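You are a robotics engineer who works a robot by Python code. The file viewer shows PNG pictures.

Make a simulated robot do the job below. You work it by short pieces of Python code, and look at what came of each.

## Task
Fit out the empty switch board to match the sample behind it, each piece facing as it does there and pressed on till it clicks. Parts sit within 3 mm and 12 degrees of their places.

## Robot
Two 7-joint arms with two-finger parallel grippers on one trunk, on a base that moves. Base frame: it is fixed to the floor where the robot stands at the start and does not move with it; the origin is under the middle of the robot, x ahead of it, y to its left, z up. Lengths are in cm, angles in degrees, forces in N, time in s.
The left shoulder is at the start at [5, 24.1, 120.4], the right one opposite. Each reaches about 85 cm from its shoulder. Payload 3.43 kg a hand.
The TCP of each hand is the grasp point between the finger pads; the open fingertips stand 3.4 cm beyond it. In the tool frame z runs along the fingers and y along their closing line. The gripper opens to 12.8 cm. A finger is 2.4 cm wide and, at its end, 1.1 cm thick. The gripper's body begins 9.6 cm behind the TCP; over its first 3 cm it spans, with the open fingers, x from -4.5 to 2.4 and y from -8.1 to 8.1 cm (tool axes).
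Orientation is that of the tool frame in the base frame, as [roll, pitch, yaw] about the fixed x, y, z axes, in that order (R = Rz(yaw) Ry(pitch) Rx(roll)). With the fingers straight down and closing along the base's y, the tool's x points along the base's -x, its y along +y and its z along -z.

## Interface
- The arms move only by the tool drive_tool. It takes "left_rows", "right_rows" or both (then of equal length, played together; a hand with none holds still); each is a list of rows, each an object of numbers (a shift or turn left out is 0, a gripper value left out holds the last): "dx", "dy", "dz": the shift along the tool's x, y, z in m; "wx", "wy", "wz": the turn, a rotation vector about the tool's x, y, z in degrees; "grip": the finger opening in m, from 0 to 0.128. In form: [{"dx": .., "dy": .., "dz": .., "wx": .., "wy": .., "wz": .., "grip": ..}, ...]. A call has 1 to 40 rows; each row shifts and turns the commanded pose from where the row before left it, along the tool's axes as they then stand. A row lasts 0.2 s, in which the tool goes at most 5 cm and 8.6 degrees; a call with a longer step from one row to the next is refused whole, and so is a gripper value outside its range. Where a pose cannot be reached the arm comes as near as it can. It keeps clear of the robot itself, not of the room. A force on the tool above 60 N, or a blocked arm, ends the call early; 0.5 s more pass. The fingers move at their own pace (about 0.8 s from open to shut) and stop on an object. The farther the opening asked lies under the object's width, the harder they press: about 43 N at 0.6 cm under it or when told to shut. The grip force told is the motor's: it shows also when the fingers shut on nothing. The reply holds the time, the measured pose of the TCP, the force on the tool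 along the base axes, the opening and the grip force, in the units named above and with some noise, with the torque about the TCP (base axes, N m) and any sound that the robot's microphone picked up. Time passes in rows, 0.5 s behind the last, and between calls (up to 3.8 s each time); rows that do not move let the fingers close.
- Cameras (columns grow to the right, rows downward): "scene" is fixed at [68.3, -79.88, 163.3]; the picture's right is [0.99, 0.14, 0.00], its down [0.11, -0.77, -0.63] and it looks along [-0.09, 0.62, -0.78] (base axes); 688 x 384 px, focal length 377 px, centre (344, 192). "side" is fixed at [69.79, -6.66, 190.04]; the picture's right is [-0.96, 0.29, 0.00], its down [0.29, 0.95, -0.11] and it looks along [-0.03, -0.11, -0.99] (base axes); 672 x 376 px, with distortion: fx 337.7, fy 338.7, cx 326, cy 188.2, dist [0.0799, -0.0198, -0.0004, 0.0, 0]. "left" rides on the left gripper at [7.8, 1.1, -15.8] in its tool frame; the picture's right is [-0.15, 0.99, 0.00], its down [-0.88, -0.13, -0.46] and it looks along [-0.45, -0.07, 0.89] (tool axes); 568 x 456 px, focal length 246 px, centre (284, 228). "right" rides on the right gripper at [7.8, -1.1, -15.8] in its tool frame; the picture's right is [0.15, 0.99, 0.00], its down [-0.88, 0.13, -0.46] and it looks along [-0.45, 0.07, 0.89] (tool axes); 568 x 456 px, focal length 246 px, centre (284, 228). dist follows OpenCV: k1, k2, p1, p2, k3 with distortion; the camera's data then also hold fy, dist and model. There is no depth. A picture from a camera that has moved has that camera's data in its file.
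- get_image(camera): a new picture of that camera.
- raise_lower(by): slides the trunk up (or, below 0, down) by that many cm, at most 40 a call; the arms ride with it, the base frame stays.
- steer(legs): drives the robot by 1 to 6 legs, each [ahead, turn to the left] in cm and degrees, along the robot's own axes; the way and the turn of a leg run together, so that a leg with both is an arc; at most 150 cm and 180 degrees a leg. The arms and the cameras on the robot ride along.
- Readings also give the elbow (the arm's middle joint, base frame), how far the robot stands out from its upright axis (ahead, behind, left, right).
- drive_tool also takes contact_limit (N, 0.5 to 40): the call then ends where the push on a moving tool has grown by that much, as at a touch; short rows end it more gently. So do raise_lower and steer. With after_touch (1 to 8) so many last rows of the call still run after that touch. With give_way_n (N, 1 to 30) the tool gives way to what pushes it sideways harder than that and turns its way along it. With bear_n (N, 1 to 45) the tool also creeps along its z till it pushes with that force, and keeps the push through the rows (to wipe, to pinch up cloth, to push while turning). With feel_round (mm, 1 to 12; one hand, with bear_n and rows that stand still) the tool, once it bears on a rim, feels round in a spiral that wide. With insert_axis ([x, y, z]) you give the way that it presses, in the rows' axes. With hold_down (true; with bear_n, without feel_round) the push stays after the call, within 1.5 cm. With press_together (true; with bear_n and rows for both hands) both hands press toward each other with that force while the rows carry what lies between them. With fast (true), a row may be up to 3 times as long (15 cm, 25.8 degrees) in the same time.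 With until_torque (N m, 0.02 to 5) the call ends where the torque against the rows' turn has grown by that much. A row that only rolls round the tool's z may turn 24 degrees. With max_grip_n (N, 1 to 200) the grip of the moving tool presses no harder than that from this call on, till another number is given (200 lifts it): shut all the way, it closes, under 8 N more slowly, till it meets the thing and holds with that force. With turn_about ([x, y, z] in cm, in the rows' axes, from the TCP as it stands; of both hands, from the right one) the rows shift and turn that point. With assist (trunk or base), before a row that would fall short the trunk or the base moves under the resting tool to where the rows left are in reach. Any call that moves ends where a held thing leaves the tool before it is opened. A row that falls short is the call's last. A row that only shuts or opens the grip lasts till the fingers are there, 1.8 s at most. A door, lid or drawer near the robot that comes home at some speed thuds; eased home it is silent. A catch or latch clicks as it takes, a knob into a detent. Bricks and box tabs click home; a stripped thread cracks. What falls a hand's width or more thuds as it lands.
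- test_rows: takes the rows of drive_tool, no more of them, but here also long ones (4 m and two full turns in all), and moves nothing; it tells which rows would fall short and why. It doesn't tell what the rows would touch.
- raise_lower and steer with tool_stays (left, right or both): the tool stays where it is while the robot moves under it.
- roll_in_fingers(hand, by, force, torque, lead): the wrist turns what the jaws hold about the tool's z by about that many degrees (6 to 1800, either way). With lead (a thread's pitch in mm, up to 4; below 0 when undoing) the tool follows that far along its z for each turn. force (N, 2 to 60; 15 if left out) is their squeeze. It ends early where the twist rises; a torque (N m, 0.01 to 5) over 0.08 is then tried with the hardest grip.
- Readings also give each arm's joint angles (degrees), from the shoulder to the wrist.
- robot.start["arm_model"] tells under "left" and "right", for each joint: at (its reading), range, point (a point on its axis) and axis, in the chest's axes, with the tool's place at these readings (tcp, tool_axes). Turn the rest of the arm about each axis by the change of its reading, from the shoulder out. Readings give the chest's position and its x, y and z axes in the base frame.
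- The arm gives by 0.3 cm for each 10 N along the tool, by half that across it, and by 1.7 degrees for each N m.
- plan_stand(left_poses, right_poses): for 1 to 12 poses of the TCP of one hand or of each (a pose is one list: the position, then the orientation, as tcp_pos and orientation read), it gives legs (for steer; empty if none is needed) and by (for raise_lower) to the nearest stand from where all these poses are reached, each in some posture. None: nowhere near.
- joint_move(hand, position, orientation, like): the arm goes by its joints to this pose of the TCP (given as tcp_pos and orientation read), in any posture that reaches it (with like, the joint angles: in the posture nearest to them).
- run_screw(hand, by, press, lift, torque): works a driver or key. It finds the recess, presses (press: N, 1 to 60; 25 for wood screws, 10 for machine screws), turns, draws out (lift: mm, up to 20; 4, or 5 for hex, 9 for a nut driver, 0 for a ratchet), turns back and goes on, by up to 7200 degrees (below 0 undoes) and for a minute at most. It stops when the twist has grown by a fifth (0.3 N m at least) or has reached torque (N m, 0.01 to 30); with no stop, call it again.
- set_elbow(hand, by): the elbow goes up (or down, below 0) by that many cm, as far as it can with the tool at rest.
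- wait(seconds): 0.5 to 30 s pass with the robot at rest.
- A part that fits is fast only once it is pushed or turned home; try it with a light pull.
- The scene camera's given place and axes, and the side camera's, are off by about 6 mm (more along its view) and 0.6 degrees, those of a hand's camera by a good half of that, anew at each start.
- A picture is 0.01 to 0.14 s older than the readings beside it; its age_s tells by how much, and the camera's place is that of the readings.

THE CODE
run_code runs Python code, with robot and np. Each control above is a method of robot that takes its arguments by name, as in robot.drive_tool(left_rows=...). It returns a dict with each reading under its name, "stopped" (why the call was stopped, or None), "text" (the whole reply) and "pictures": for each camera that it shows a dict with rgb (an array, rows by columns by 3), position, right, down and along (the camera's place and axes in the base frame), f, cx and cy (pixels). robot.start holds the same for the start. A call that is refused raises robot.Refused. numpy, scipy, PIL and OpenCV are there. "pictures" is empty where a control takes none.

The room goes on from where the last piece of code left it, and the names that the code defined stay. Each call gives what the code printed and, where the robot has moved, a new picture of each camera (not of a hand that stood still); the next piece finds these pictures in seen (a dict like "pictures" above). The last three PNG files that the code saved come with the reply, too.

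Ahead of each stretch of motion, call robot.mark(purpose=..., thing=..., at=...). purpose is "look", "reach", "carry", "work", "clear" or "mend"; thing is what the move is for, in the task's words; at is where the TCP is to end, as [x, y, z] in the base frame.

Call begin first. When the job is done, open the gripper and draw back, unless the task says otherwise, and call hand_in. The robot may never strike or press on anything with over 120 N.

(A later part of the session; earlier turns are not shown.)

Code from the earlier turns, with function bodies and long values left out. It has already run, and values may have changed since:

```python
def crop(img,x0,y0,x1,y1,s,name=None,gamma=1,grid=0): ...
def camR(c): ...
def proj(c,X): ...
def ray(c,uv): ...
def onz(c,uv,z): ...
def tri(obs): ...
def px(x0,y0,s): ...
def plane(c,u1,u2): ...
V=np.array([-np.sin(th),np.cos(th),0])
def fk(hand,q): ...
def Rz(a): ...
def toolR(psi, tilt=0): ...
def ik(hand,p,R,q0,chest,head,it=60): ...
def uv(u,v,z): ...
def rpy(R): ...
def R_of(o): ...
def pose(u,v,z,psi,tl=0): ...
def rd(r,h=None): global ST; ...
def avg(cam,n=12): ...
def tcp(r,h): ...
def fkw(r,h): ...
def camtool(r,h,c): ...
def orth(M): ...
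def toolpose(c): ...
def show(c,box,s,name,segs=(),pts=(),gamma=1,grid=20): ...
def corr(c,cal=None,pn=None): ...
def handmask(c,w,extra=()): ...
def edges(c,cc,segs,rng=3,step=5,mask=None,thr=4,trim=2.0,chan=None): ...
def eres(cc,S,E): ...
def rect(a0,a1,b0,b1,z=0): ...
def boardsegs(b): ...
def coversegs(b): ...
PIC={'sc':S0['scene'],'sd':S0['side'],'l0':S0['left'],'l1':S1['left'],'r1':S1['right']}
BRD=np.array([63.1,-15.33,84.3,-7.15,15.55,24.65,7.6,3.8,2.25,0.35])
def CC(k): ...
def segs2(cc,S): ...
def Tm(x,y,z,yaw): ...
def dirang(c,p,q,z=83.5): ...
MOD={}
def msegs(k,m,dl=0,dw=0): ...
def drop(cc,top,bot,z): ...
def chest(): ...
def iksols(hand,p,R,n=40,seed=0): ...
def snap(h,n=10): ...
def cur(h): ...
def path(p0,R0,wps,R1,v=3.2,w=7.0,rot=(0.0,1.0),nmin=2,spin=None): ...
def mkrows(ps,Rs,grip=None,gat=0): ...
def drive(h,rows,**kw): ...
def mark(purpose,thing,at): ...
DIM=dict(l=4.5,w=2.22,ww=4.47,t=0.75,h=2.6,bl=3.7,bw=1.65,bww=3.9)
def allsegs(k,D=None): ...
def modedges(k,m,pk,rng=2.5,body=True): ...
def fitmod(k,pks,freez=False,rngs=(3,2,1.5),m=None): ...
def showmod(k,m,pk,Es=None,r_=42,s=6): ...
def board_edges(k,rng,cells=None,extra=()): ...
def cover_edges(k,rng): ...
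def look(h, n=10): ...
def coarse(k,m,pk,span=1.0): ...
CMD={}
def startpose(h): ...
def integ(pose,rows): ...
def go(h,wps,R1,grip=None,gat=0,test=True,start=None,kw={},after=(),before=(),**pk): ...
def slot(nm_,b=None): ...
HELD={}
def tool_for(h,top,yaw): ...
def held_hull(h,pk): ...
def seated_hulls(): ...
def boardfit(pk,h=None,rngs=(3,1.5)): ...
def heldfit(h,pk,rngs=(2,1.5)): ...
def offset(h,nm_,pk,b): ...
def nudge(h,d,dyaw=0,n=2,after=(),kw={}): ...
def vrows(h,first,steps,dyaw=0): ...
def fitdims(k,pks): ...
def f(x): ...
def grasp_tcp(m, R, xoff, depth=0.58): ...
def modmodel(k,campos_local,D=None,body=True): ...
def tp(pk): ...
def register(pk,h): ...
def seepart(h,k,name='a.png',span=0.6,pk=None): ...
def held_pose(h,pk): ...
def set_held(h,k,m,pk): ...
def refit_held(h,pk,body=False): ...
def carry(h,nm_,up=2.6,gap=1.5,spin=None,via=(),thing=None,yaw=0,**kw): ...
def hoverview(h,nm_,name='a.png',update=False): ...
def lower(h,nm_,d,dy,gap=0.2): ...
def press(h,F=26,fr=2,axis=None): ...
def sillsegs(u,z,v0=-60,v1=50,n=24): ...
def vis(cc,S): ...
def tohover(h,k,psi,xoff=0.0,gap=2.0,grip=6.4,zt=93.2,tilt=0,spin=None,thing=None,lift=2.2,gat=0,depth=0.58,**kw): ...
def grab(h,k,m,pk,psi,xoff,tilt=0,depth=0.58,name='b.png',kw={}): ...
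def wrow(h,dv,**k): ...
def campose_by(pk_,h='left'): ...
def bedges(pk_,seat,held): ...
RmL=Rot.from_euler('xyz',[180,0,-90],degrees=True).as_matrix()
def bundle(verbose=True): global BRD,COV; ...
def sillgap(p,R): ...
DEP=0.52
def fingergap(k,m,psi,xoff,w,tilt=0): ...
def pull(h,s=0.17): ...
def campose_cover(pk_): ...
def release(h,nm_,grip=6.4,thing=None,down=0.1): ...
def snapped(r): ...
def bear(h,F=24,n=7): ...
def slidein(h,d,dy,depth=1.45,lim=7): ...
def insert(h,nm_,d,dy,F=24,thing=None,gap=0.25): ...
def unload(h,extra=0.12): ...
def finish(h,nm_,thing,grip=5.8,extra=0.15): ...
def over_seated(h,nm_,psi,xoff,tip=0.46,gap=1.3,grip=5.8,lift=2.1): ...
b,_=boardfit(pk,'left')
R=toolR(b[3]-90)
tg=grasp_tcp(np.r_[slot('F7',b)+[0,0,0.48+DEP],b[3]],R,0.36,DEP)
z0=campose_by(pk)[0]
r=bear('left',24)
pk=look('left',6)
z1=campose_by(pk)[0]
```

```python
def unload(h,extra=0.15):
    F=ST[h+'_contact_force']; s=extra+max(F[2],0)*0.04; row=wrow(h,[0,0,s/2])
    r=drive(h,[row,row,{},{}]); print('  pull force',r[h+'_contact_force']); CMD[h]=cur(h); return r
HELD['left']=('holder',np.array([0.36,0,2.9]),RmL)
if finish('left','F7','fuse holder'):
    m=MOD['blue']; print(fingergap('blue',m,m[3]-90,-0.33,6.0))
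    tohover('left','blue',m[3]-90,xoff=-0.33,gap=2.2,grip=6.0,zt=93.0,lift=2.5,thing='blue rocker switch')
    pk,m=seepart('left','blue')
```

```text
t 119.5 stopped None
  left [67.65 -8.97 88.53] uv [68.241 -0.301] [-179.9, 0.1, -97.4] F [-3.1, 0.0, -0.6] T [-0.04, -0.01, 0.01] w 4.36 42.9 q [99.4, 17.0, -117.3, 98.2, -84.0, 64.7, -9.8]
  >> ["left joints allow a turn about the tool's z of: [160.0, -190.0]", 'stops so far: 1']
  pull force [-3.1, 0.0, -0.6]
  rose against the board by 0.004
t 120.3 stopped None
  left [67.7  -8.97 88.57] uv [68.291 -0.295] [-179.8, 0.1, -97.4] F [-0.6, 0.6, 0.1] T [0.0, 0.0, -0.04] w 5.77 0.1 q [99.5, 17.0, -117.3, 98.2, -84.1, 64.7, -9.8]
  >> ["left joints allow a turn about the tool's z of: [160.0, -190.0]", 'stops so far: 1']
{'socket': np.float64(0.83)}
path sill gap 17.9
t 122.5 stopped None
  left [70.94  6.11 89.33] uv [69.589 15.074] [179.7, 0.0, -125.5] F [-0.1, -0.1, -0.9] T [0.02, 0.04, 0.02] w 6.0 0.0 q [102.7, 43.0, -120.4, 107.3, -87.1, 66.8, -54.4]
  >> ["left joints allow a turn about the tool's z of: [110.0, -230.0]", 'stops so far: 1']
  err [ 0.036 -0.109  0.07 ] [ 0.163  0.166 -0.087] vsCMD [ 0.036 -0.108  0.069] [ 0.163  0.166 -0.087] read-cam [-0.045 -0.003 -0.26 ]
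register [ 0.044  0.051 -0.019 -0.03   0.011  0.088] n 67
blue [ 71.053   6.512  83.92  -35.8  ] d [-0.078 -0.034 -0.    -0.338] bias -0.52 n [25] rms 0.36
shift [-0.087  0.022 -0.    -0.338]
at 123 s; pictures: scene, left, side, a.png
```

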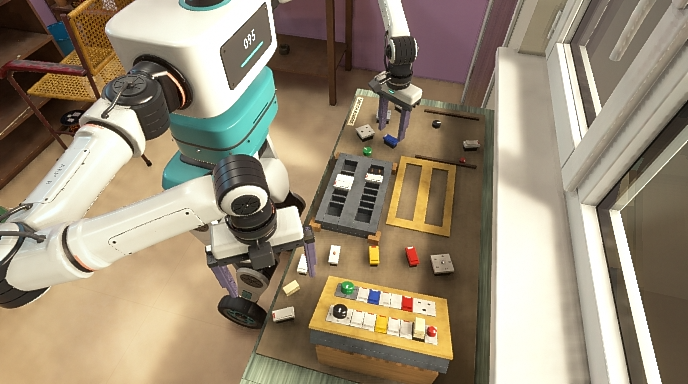

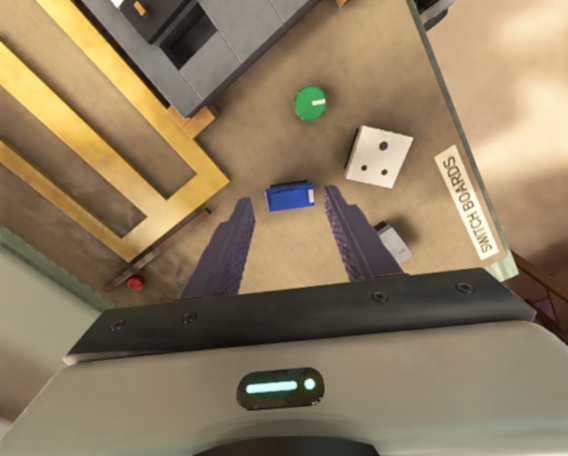

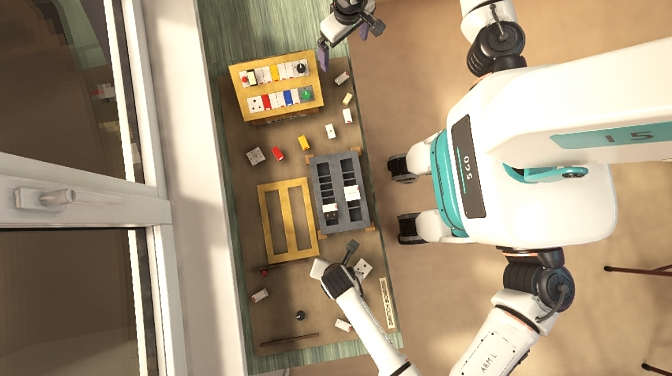

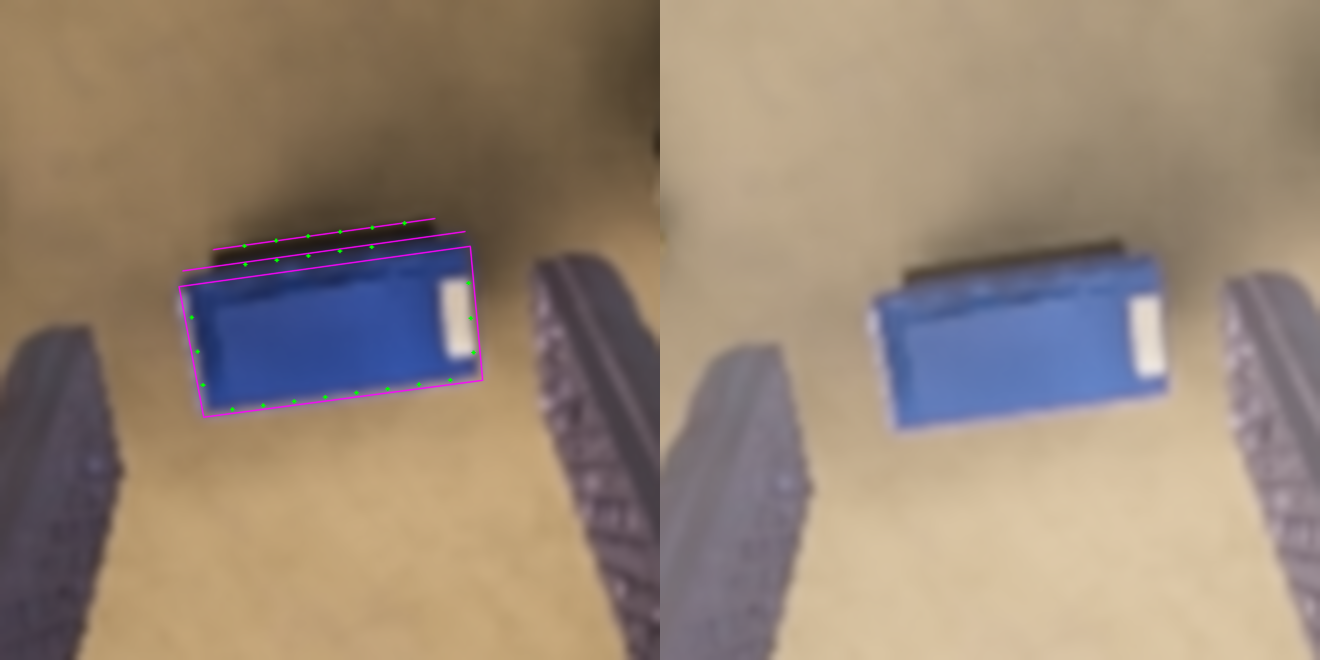

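```python
def cycle(h,k,m,pk,nm_,psi,xoff,thing,wok=(4.25,4.5),tilt=0,depth=None,gap=1.5,grip=5.8,spin=None,up=2.6):
    pk=grab(h,k,m,pk,psi,xoff,tilt=tilt,depth=depth or DEP)
    if not(pk and wok[0]<ST[h+'_grip_width']<wok[1]): print('BAD GRIP'); return False
    carry(h,nm_,thing=thing,gap=gap,spin=spin,up=up)
    pk,b,d,dy=hoverview(h,nm_,'c.png')
    if np.hypot(d[0],d[1])>0.6 or abs(dy)>1.5 or not wok[0]<ST[h+'_grip_width']<wok[1]: print('BAD HOVER'); return False
    if not insert(h,nm_,d,dy,thing=thing): return False
    return finish(h,nm_,thing,grip=grip)
ok=cycle('left','blue',m,pk,'N3',m[3]-90,-0.33,'blue rocker switch')
if ok:
    m=MOD['w8']; print(fingergap('w8',m,m[3]-90,-0.33,6.0))
    tohover('left','w8',m[3]-90,xoff=-0.33,gap=2.2,grip=6.0,zt=93.0,lift=2.5,thing='white rocker switch')
    pk,m=seepart('left','w8','d.png')
```

```text
t 124.7 stopped None
  left [70.86  6.07 86.58] uv [69.514 15.025] [179.8, 0.0, -125.8] F [-0.7, 0.5, 0.1] T [0.01, -0.04, 0.0] w 4.36 42.4 q [100.3, 41.9, -122.6, 106.4, -89.4, 63.5, -53.8]
  >> ["left joints allow a turn about the tool's z of: [110.0, -220.0]", 'stops so far: 1']
  err [-0.025 -0.041 -0.096] [0.108 0.172 0.223] vsCMD [ 0.051 -0.096 -0.044] [0.173 0.238 0.188] read-cam [ 0.025 -0.133 -0.124]
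register [ 0.013 -0.     0.06  -0.012 -0.051 -0.123] n 69
held blue [-0.369  0.     2.845] [179.992   0.    -90.   ]
held d(x,z,bias) [ 0.029  0.009 -0.316] n 21 rms 0.34
held d(x,z,bias) [-0.003  0.009 -0.314] n 21 rms 0.33
[-0.343 -0.     2.863] tip depth 0.5553355912914242
t 127.8 stopped None
  left [ 58.71 -17.58  91.89] uv [60.468 -9.978] [-179.9, 0.0, -97.1] F [0.7, -0.7, 0.7] T [-0.03, -0.01, 0.01] w 4.36 43.0 q [102.8, 1.7, -111.9, 100.2, -80.5, 66.9, 6.8]
  >> ["left joints allow a turn about the tool's z of: [180.0, -170.0]", 'stops so far: 1']
  err [-0.14  -0.039  0.19 ] [-0.188 -0.042  0.201] vsCMD [-0.05  -0.16   0.138] [-0.119  0.054  0.276] read-cam [ 0.021  0.002 -0.117]
moving picture 0.18928503
board d [-0.064 -0.003  0.125  0.059] bias -0.12 n 126 rms 0.37
held d(x,z,bias) [ 0.023  0.001 -0.551] n 14 rms 0.14
to pocket: du,dv,dz [ 0.069  0.06  -1.564] dyaw -0.14 tilt [-0.066  0.181]
t 128.9 stopped None
  left [ 58.85 -17.58  90.46] uv [60.607 -9.96 ] [-179.9, 0.0, -97.1] F [0.6, -0.2, 1.0] T [-0.01, -0.02, 0.01] w 4.36 42.9 q [101.4, 1.4, -113.1, 99.7, -81.8, 65.9, 6.9]
  >> ["left joints allow a turn about the tool's z of: [180.0, -170.0]", 'stops so far: 1']
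board d [-0.009 -0.096 -0.036  0.148] bias -0.05 n 130 rms 0.34
held d(x,z,bias) [ 0.021  0.001 -0.542] n 14 rms 0.14
to pocket: du,dv,dz [-0.012 -0.03  -0.266] dyaw -0.05 tilt [-0.053  0.102]
t 131.6 stopped stopped in row 9 (left hand): the force on the tool changed by as much as was asked; the commanded pose now lies on the row's line, as far along as the tool got
  left [ 58.83 -17.54  89.05] uv [60.582 -9.923] [-179.9, 0.0, -97.1] F [0.6, 0.5, 0.6] T [0.02, -0.03, 0.01] w 4.36 42.9 q [99.9, 0.8, -114.3, 99.0, -83.3, 64.8, 7.3]
  >> ["left joints allow a turn about the tool's z of: [180.0, -170.0]", 'stops so far: 1', "stopped in row 9 (left hand): the force on the tool changed by as much as was asked; the commanded pose now lies on the row's line, as far along as the tool got"]
board d [-0.107  0.009  0.015  0.179] bias -0.02 n 138 rms 0.38
held d(x,z,bias) [-0.166 -0.001 -0.247] n 12 rms 0.45
to pocket: du,dv,dz [0.008 0.025 1.154] dyaw -0.04 tilt [-0.002  0.162]
t 133.2 stopped None
  left [ 58.85 -17.56  88.45] uv [60.604 -9.94 ] [-180.0, 0.1, -97.1] F [0.8, 1.8, 22.6] T [0.24, 0.2, 0.0] w 4.36 43.2 q [99.1, 0.5, -114.7, 98.3, -83.7, 64.5, 7.0]
  >> ["left joints allow a turn about the tool's z of: [180.0, -170.0]", 'heard: snap', 'stops so far: 1']
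board d [ 0.044 -0.045  0.004  0.126] bias -0.02 n 140 rms 0.35
held d(x,z,bias) [-0.07  -0.001  0.005] n 12 rms 0.09
to pocket: du,dv,dz [-0.     0.026  1.701] dyaw 0.03 tilt [0.007 0.076]
SNAP tip above board 0.3124492856905903
t 134.1 stopped None
  left [ 58.83 -17.51  88.46] uv [60.578 -9.893] [-180.0, -0.1, -97.2] F [0.8, -2.1, 0.1] T [0.03, 0.08, -0.03] w 4.36 42.8 q [99.2, 0.8, -114.7, 98.9, -83.9, 64.4, 7.3]
  >> ["left joints allow a turn about the tool's z of: [180.0, -170.0]", 'stops so far: 1']
  pull force [0.8, -2.1, 0.1]
  rose against the board by 0.016
t 134.9 stopped None
  left [ 58.83 -17.5   88.51] uv [60.577 -9.883] [179.9, 0.0, -97.2] F [-0.5, 0.1, 0.0] T [-0.01, -0.04, 0.0] w 5.77 0.0 q [99.2, 0.9, -114.7, 98.8, -83.9, 64.4, 7.1]
  >> ["left joints allow a turn about the tool's z of: [180.0, -170.0]", 'stops so far: 1']
{}
path sill gap 17.6
t 140.3 stopped None
  left [73.49 22.77 89.66] uv [70.001 31.923] [179.7, 0.2, -132.5] F [-0.1, 0.0, 0.2] T [0.0, 0.02, 0.0] w 5.97 0.0 q [105.7, 66.5, -123.1, 103.1, -88.1, 70.8, -88.3]
  >> ["left joints allow a turn about the tool's z of: [80.0, -260.0]", 'stops so far: 1']
  err [ 0.094 -0.138  0.202] [ 0.307  0.148 -0.234] vsCMD [ 0.094 -0.135  0.207] [ 0.307  0.148 -0.234] read-cam [-0.042 -0.039 -0.062]
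register [ 0.01   0.02   0.025  0.03  -0.022  0.011] n 5
w8 [ 73.576  23.233  83.92  -40.298] d [-0.023 -0.069  0.    -1.998] bias -0.03 n [27] rms 0.18
shift [-0.085  0.041  0.     2.002]
at 140 s; pictures: scene, left, side, c.png, a.png, d.png
```

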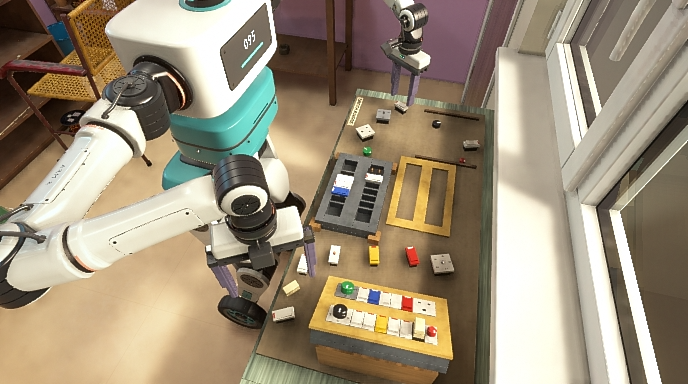

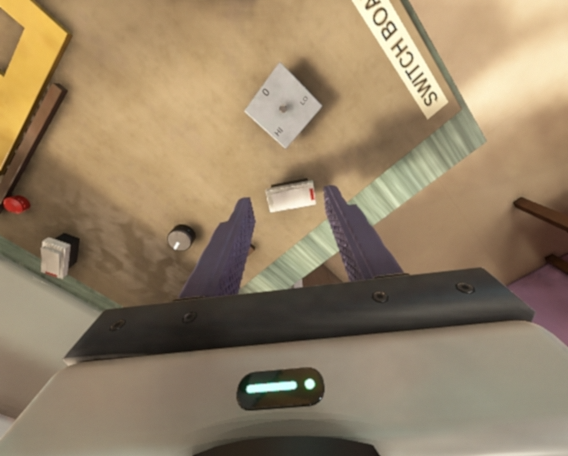

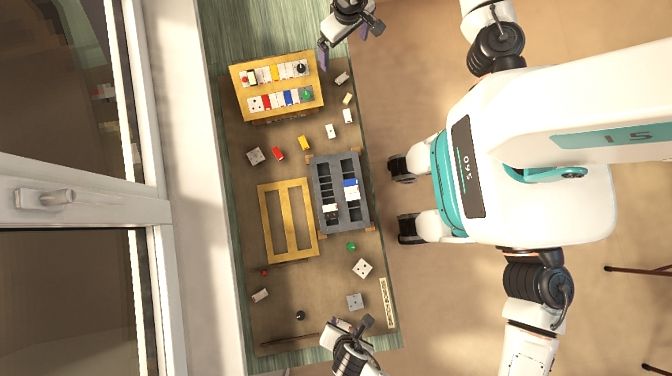

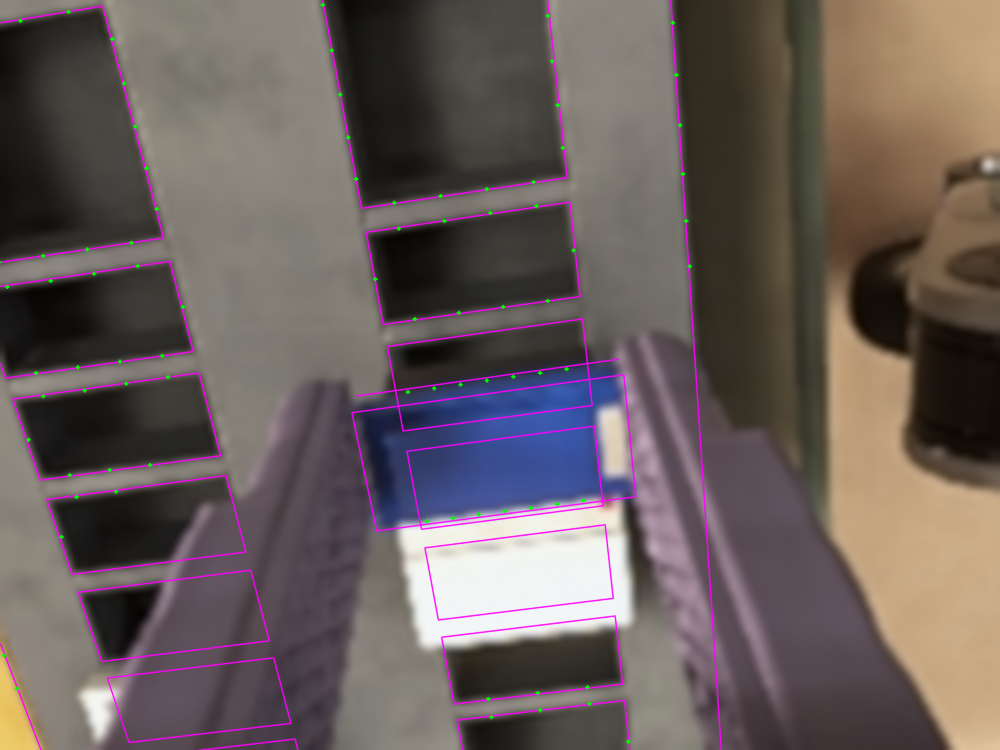

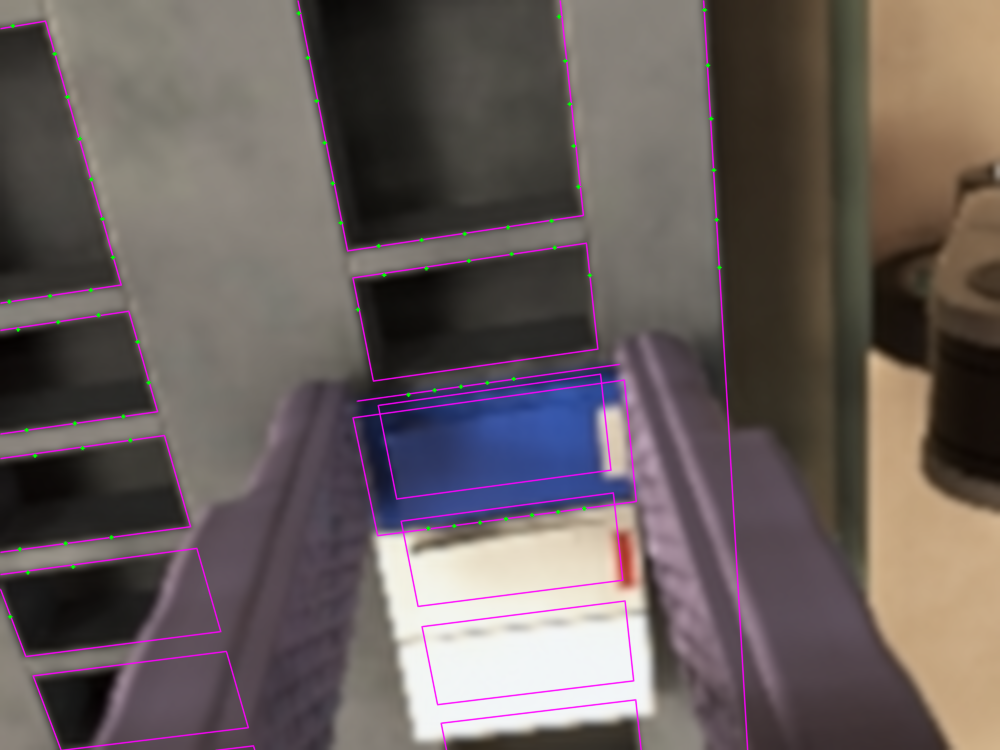

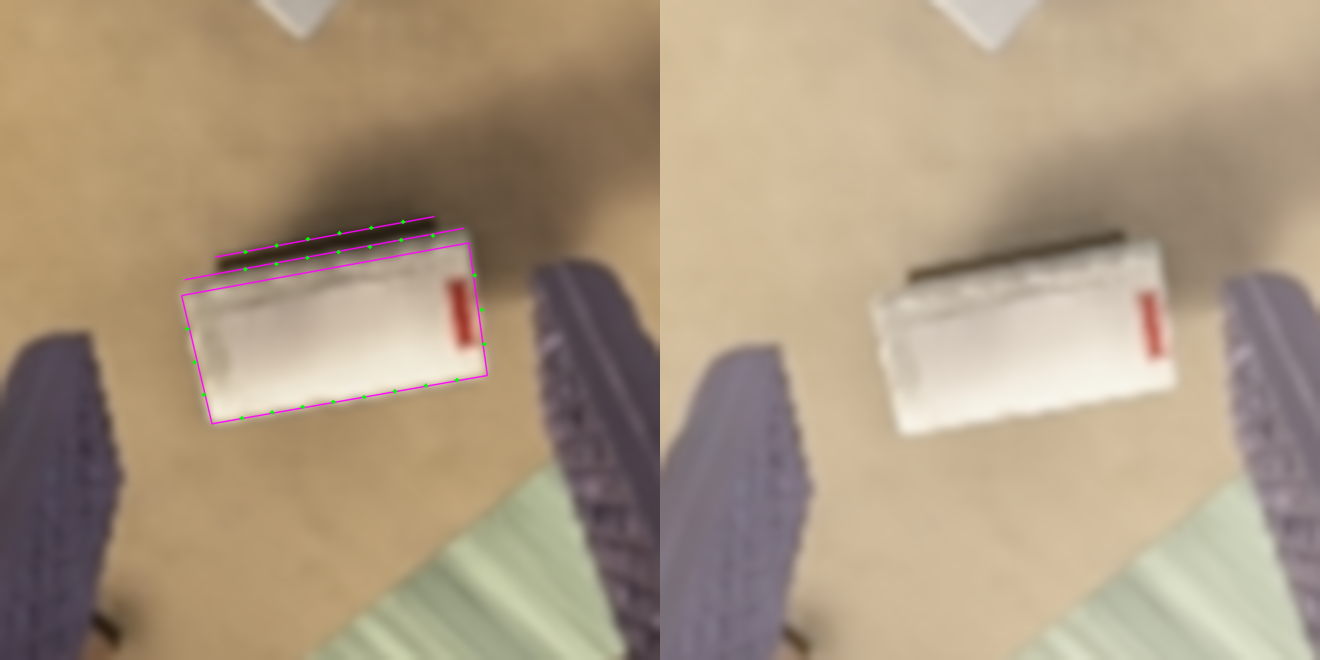

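```python
ok=cycle('left','w8',m,pk,'N2',m[3]-90,-0.33,'white rocker switch')
if ok:
    m=MOD['dimG']; print(fingergap('dimG',m,m[3]-90,0,6.0))
    tohover('left','dimG',m[3]-90,xoff=0,gap=2.4,grip=6.0,zt=93.0,lift=2.5,thing='grey regulator')
    pk,m=seepart('left','dimG','d.png')
```

```text
t 142.6 stopped None
  left [73.29 22.88 86.78] uv [69.789 32.007] [-179.8, 0.0, -130.4] F [-0.6, -0.6, 0.1] T [-0.02, 0.0, 0.02] w 4.37 43.0 q [101.7, 66.0, -123.8, 101.9, -90.1, 66.3, -86.1]
  >> ["left joints allow a turn about the tool's z of: [80.0, -260.0]", 'stops so far: 1']
  err [ 0.117 -0.002  0.018] [ 0.016 -0.158 -0.123] vsCMD [ 0.219 -0.111  0.249] [ 0.139 -0.098 -0.216] read-cam [-0.189 -0.099 -0.038]
register [-0.043 -0.016  0.045 -0.058  0.002  0.008] n 0
held w8 [-0.293  0.     2.943] [179.932  -0.    -90.   ]
held d(x,z,bias) [ 0.02  -0.003 -0.001] n 21 rms 0.13
held d(x,z,bias) [ 0.001 -0.003 -0.002] n 21 rms 0.13
[-0.271 -0.     2.937] tip depth 0.45737577402587704
t 147.2 stopped None
  left [ 58.27 -19.73  91.74] uv [ 60.305 -12.166] [-180.0, 0.0, -97.4] F [-0.3, 0.1, -1.1] T [-0.01, 0.06, 0.02] w 4.37 43.2 q [99.4, -1.2, -108.8, 96.4, -82.2, 70.3, 7.2]
  >> ["left joints allow a turn about the tool's z of: [180.0, -170.0]", 'stops so far: 1']
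  err [-0.303  0.014 -0.092] [-0.071  0.01  -0.059] vsCMD [-0.152 -0.083  0.103] [-0.016 -0.03  -0.145] read-cam [ 0.019 -0.036 -0.059]
board d [ 0.046 -0.014 -0.031 -0.169] bias -0.12 n 74 rms 0.41
held d(x,z,bias) [-0.002 -0.     0.046] n 13 rms 0.07
to pocket: du,dv,dz [ 0.337  0.034 -1.439] dyaw -0.11 tilt [0.001 0.072]
t 148.2 stopped None
  left [ 58.62 -19.63  90.52] uv [ 60.639 -12.022] [179.9, 0.1, -97.4] F [0.1, 0.6, -0.7] T [0.0, 0.0, 0.0] w 4.37 42.8 q [98.1, -1.3, -110.0, 95.5, -83.3, 69.4, 6.6]
  >> ["left joints allow a turn about the tool's z of: [170.0, -170.0]", 'stops so far: 1']
board d [-0.012  0.066 -0.037 -0.012] bias -0.1 n 72 rms 0.35
held d(x,z,bias) [-0.002 -0.     0.057] n 14 rms 0.07
to pocket: du,dv,dz [-0.056 -0.094 -0.234] dyaw -0.04 tilt [ 0.176 -0.02 ]
t 150.2 stopped None
  left [ 58.62 -19.64  89.1 ] uv [ 60.64  -12.032] [-179.9, 0.1, -97.4] F [0.0, 0.6, 5.9] T [0.09, 0.02, 0.0] w 4.37 43.1 q [96.6, -2.0, -111.2, 94.6, -84.7, 68.3, 6.8]
  >> ["left joints allow a turn about the tool's z of: [170.0, -170.0]", 'stops so far: 1']
board d [ 0.127  0.074 -0.053  0.228] bias 0.01 n 65 rms 0.36
held d(x,z,bias) [-0.023 -0.    -0.151] n 14 rms 0.1
to pocket: du,dv,dz [-0.018 -0.01   1.154] dyaw 0.22 tilt [-0.019 -0.105]
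t 151.8 stopped None
  left [ 58.55 -19.78  88.49] uv [ 60.589 -12.18 ] [180.0, 0.2, -97.3] F [0.3, 4.2, 24.3] T [0.24, 0.14, -0.01] w 4.37 42.3 q [95.8, -2.4, -111.7, 93.9, -85.1, 68.1, 6.7]
  >> ["left joints allow a turn about the tool's z of: [170.0, -170.0]", 'heard: snap', 'stops so far: 1']
board d [-0.041  0.085 -0.036  0.07 ] bias 0.01 n 66 rms 0.35
held d(x,z,bias) [-0.015 -0.    -0.114] n 13 rms 0.08
to pocket: du,dv,dz [-0.021 -0.014  1.755] dyaw 0.21 tilt [ 0.011 -0.214]
SNAP tip above board 0.33041605043085553
t 152.7 stopped None
  left [ 58.56 -19.76  88.5 ] uv [ 60.596 -12.159] [179.9, 0.0, -97.3] F [-0.1, 0.2, -3.3] T [0.05, -0.01, 0.02] w 4.37 43.2 q [96.0, -2.1, -111.6, 94.4, -85.2, 67.9, 6.9]
  >> ["left joints allow a turn about the tool's z of: [170.0, -170.0]", 'stops so far: 1']
  pull force [-0.1, 0.2, -3.3]
  rose against the board by 0.004
t 153.9 stopped None
  left [ 58.55 -19.81  88.66] uv [ 60.593 -12.21 ] [179.9, 0.0, -97.6] F [0.4, -0.4, 0.0] T [0.03, -0.01, 0.02] w 5.77 0.2 q [96.1, -2.1, -111.5, 94.4, -85.1, 68.0, 6.6]
  >> ["left joints allow a turn about the tool's z of: [170.0, -170.0]", 'stops so far: 1']
{}
path sill gap 25.1
t 158.9 stopped None
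  left [68.13 17.93 89.66] uv [65.299 26.442] [-179.9, 0.2, 177.4] F [0.3, 0.0, -0.7] T [0.0, -0.02, 0.0] w 5.98 0.1 q [105.6, 66.8, -123.4, 117.2, -93.3, 70.2, -123.5]
  >> ["left joints allow a turn about the tool's z of: [40.0, -290.0]", 'stops so far: 1']
  err [0.005 0.059 0.05 ] [-0.003 -0.154 -0.026] vsCMD [0.004 0.054 0.049] [-0.003 -0.154 -0.026] read-cam [-0.058  0.016 -0.11 ]
register [-0.029  0.032 -0.009 -0.022 -0.001 -0.08 ] n 12
dimG [ 68.256  17.963  83.92  -92.85 ] d [ 0.028 -0.011  0.    -0.403] bias -0.72 n [37] rms 0.51
shift [ 0.073  0.107  0.    -0.403]
at 159 s; pictures: scene, left, side, c.png, a.png, d.png
```

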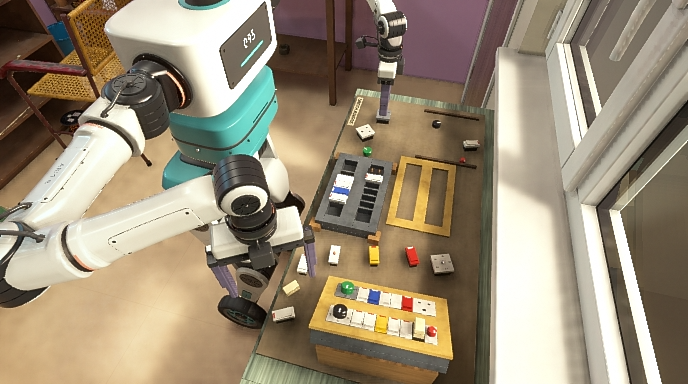

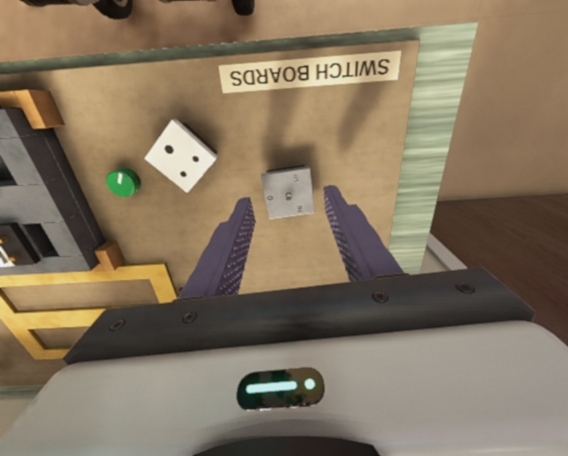

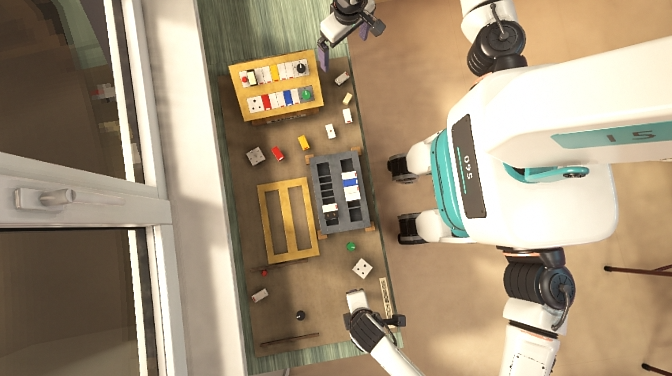

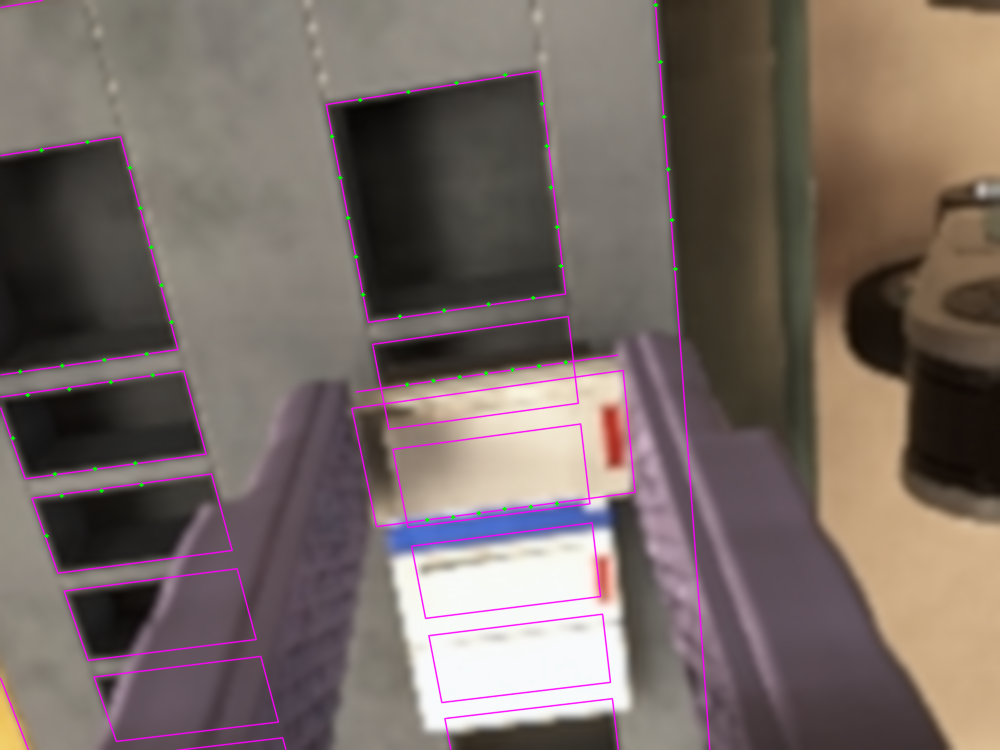

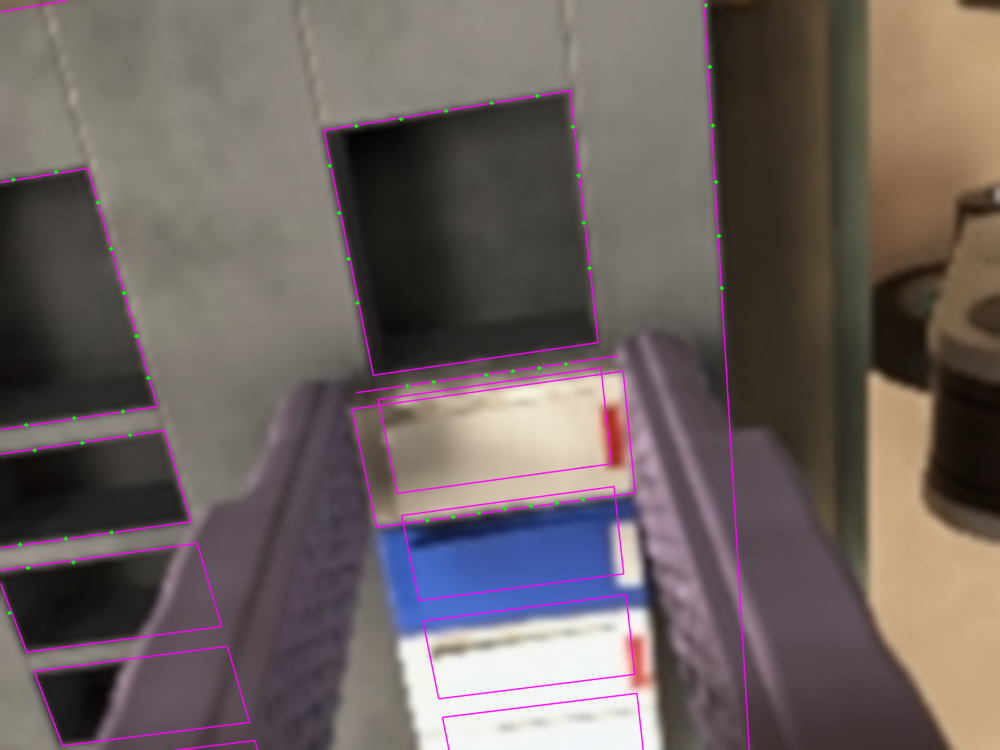

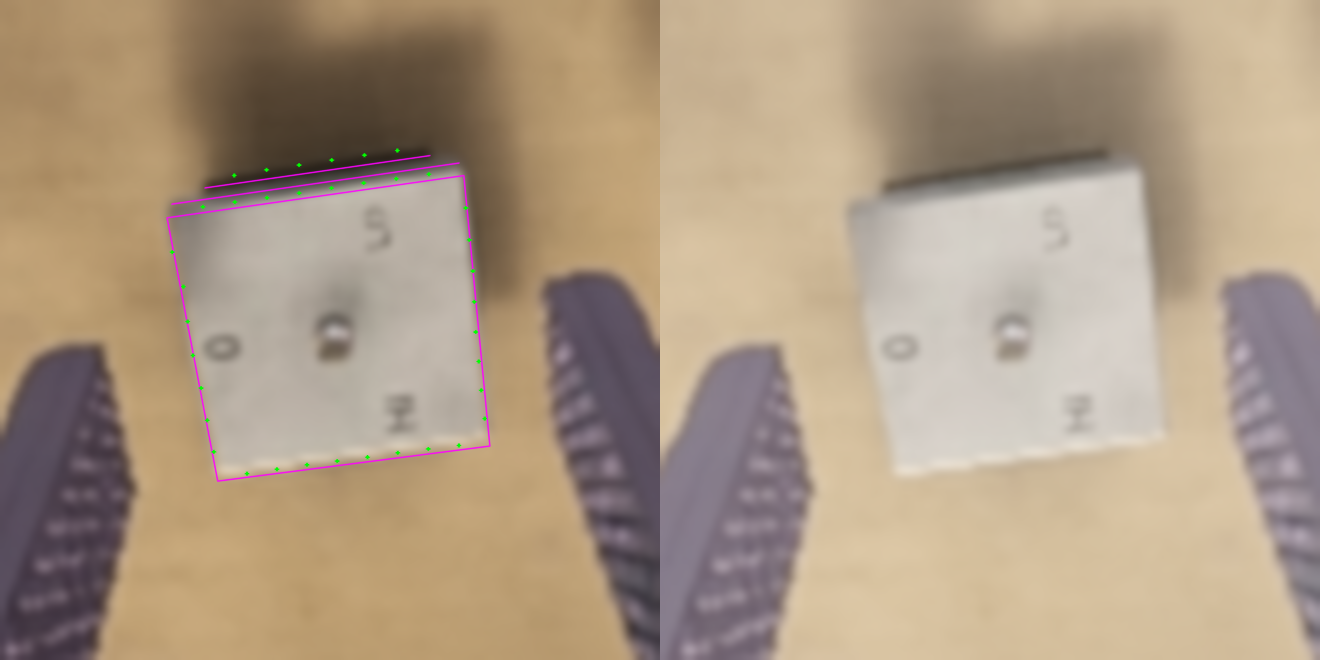

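```python
TOPEDGE={'dimG'}
_mm=modmodel
def modmodel(k,campos_local,D=None,body=True):
    tag=_mm(k,campos_local,D,body)
    return [t-4 if (4<=t<8 and k in TOPEDGE) else t for t in tag]
pk,m=seepart('left','dimG','d.png',pk=pk)
ok=cycle('left','dimG',m,pk,'N1',m[3]-90,0.0,'grey regulator',spin=None)
```

```text
register [-0.029  0.032 -0.009 -0.022 -0.001 -0.08 ] n 12
dimG [ 68.154  17.956  83.92  -92.654] d [-0.074 -0.018  0.    -0.207] bias -0.13 n [38] rms 0.26
shift [-0.029  0.1    0.    -0.207]
t 161.1 stopped None
  left [68.11 17.86 86.67] uv [65.289 26.37 ] [-179.9, 0.1, 177.4] F [1.0, -0.3, 0.2] T [-0.01, 0.01, 0.01] w 4.38 43.2 q [101.4, 65.4, -124.4, 115.4, -96.3, 66.2, -122.8]
  >> ["left joints allow a turn about the tool's z of: [50.0, -290.0]", 'stops so far: 1']
  err [0.025 0.025 0.04 ] [-0.141 -0.118  0.217] vsCMD [0.002 0.11  0.081] [-0.142 -0.179  0.207] read-cam [-0.069 -0.121 -0.17 ]
register [-0.028 -0.021 -0.036  0.036  0.021 -0.087] n 10
held dimG [0.002 0.    2.884] [179.899  -0.    -90.   ]
held d(x,z,bias) [ 0.007 -0.002  0.   ] n 17 rms 0.12
held d(x,z,bias) [ 0.001 -0.002 -0.002] n 17 rms 0.12
[ 0.009 -0.     2.88 ] tip depth 0.5160643826602609
t 165.7 stopped None
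  left [ 57.79 -22.99  91.74] uv [ 60.243 -15.461] [180.0, 0.1, -97.4] F [-0.4, -0.9, -0.3] T [-0.01, 0.0, -0.03] w 4.38 42.7 q [98.5, -6.9, -107.9, 89.3, -80.8, 71.5, 5.8]
  >> ["left joints allow a turn about the tool's z of: [170.0, -170.0]", 'stops so far: 1']
  err [-0.33  -0.204 -0.09 ] [-0.039  0.107 -0.06 ] vsCMD [-0.273 -0.103  0.018] [-0.096  0.035  0.022] read-cam [-0.045 -0.003 -0.005]
board d [ 0.018 -0.007 -0.078 -0.763] bias -0.12 n 26 rms 0.45
held d(x,z,bias) [ 0.049  0.002 -0.305] n 15 rms 0.11
to pocket: du,dv,dz [ 0.224  0.294 -1.488] dyaw -0.7 tilt [0.101 0.052]
t 166.8 stopped None
  left [ 58.13 -22.69  90.46] uv [ 60.542 -15.12 ] [-180.0, 0.1, -98.2] F [-0.1, -0.2, -0.3] T [-0.01, 0.03, 0.0] w 4.38 42.9 q [97.3, -6.7, -109.1, 89.1, -82.0, 70.4, 5.1]
  >> ["left joints allow a turn about the tool's z of: [170.0, -170.0]", 'stops so far: 1']
board d [ 0.02   0.024 -0.041 -0.392] bias -0.07 n 27 rms 0.4
held d(x,z,bias) [ 0.051  0.002 -0.318] n 18 rms 0.15
to pocket: du,dv,dz [-0.052 -0.056 -0.247] dyaw 0.27 tilt [0.075 0.091]
t 169.1 stopped None
  left [ 58.11 -22.7   88.67] uv [ 60.523 -15.132] [179.9, 0.0, -98.1] F [-0.1, -1.1, 0.0] T [-0.03, -0.01, 0.05] w 4.38 42.5 q [95.5, -7.2, -110.6, 88.3, -83.4, 69.0, 5.3]
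  >> ["left joints allow a turn about the tool's z of: [170.0, -170.0]", 'stops so far: 1']
board d [-0.227  0.06  -0.132  0.317] bias 0.06 n 24 rms 0.26
held d(x,z,bias) [0.014 0.    0.042] n 16 rms 0.49
to pocket: du,dv,dz [-0.015 -0.061  1.47 ] dyaw 0.79 tilt [0.102 0.067]
t 170.7 stopped None
  left [ 58.08 -22.84  88.47] uv [ 60.511 -15.275] [-179.9, 0.1, -98.2] F [-3.6, 3.3, 23.5] T [0.16, 0.01, 0.03] w 4.38 42.9 q [95.1, -7.6, -110.9, 87.8, -83.7, 69.0, 5.1]
  >> ["left joints allow a turn about the tool's z of: [170.0, -170.0]", 'heard: snap', 'stops so far: 1']
board d [ 0.051  0.121 -0.073 -0.119] bias 0.14 n 27 rms 0.4
held d(x,z,bias) [-0.012 -0.001  0.355] n 18 rms 0.09
to pocket: du,dv,dz [0.015 0.03  1.652] dyaw 0.54 tilt [-0.031 -0.106]
SNAP tip above board 0.37795225781412967
t 171.6 stopped None
  left [ 58.08 -22.83  88.47] uv [ 60.51  -15.265] [-180.0, 0.1, -98.1] F [-0.7, -1.5, -2.4] T [-0.02, -0.01, 0.0] w 4.38 42.8 q [95.2, -7.4, -110.8, 88.2, -83.8, 68.9, 5.4]
  >> ["left joints allow a turn about the tool's z of: [170.0, -170.0]", 'stops so far: 1']
  pull force [-0.7, -1.5, -2.4]
  rose against the board by 0.004
t 172.6 stopped None
  left [ 58.21 -22.78  88.64] uv [ 60.633 -15.199] [-180.0, 0.1, -98.1] F [1.0, -0.1, 0.6] T [0.01, 0.01, 0.03] w 5.78 0.0 q [95.4, -7.4, -110.7, 88.3, -83.7, 69.0, 5.4]
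  >> ["left joints allow a turn about the tool's z of: [170.0, -170.0]", 'stops so far: 1']
at 173 s; pictures: scene, left, side, b.png, c.png, a.png
```

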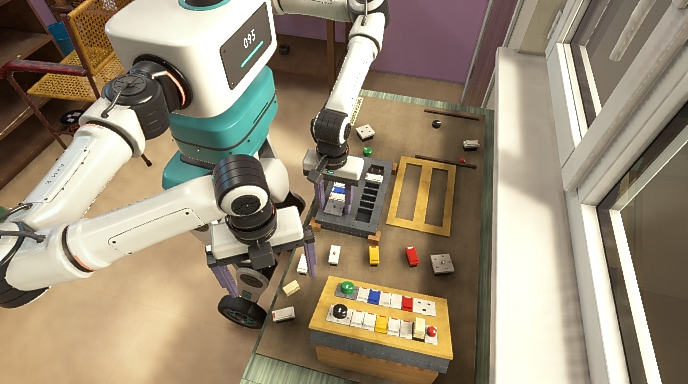

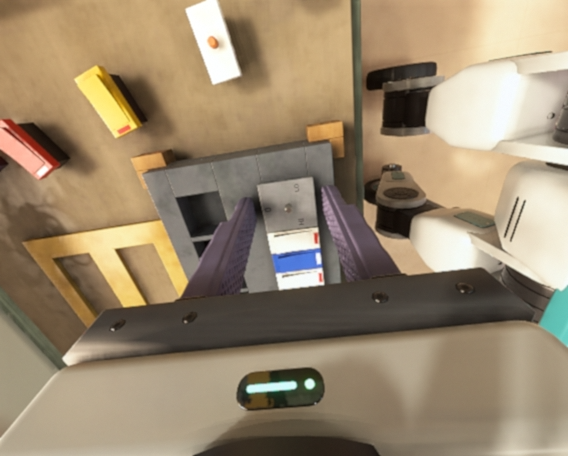

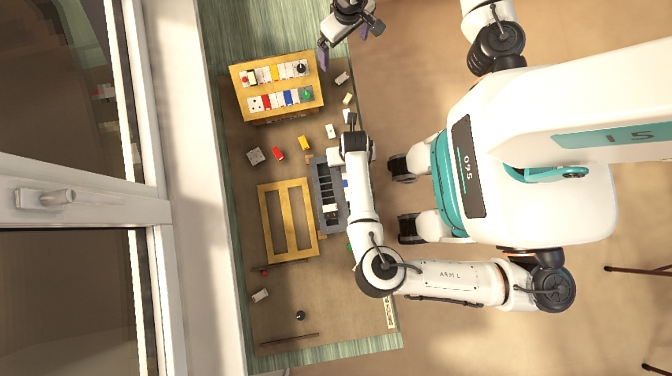

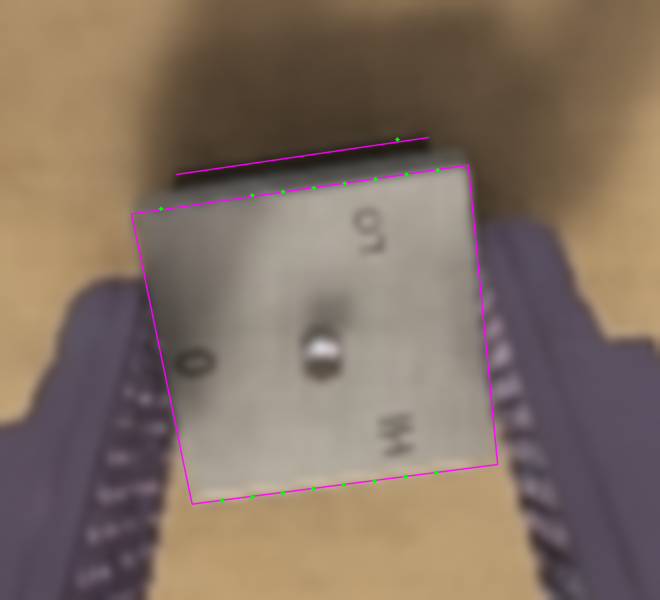

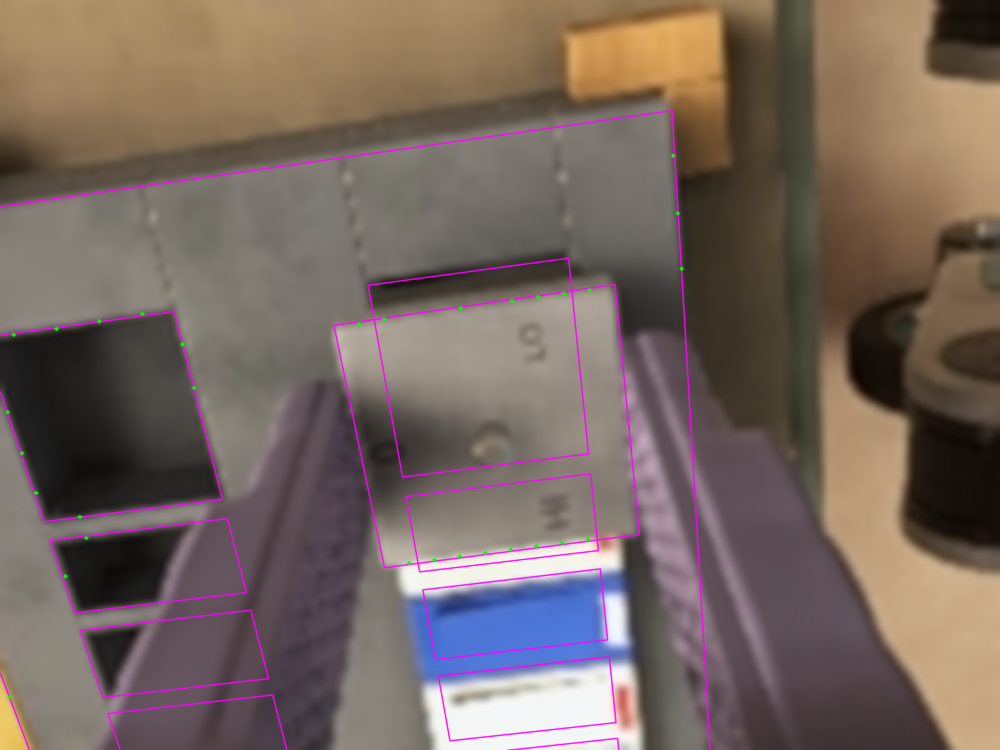

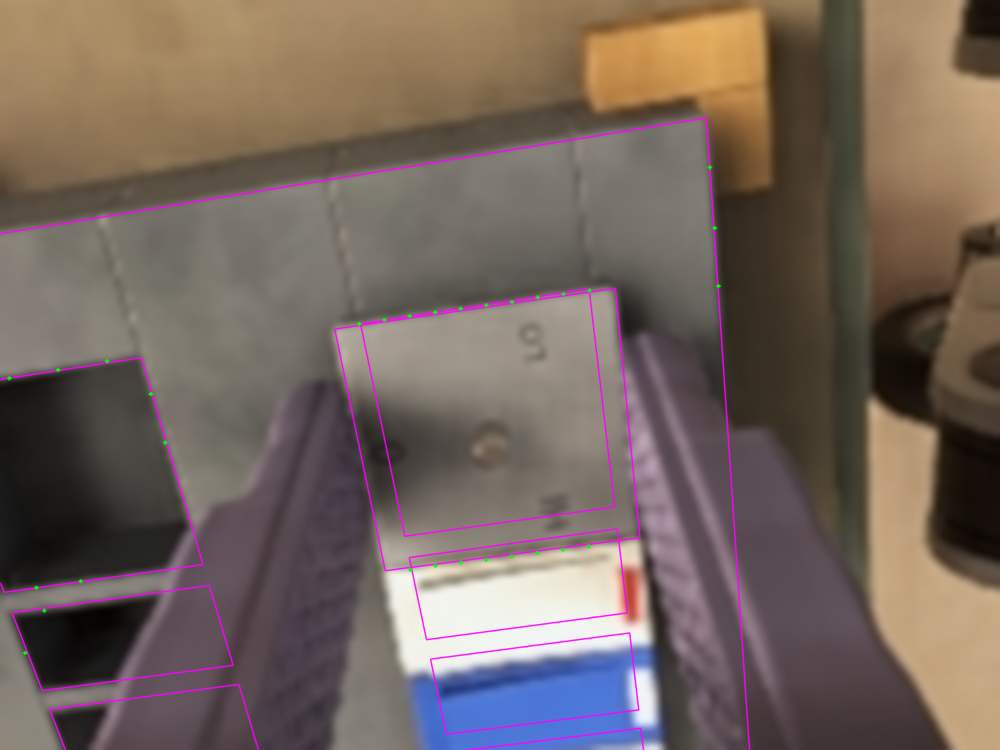

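```python
m=MOD['w6']; psi=m[3]+180; R=toolR(psi,-15); print('sill gap',sillgap(grasp_tcp(m,R,-0.25,0.33),R))
tohover('left','w6',psi,xoff=-0.25,gap=2.4,grip=3.9,gat=4,tilt=-15,depth=0.33,zt=93.8,lift=2.8,thing='white rocker switch')
pk,m=seepart('left','w6','d.png')
```

```text
sill gap 1.0572591418201682
path sill gap 2.1
t 178.6 stopped None
  left [94.8   7.69 89.8 ] uv [93.054 19.673] [179.8, -14.9, 12.5] F [-1.3, -0.2, 0.7] T [-0.02, -0.03, 0.0] w 3.88 0.0 q [92.2, 23.3, -115.2, 51.7, -84.9, 62.6, 52.2]
  >> ["left joints allow a turn about the tool's z of: [220.0, -120.0]", 'stops so far: 1']
  err [ 0.003 -0.018  0.065] [-0.203 -0.005  0.205] vsCMD [ 0.006 -0.015  0.065] [-0.203 -0.005  0.205] read-cam [ 0.019  0.088 -0.119]
register [ 0.04   0.059  0.013 -0.003  0.024  0.006] n 0
w6 [  95.348    7.769   83.92  -167.491] d [ 0.002 -0.014  0.     0.281] bias 0.23 n [21] rms 0.17
shift [-0.046  0.016  0.     0.281]
at 179 s; pictures: scene, left, side, d.png
```

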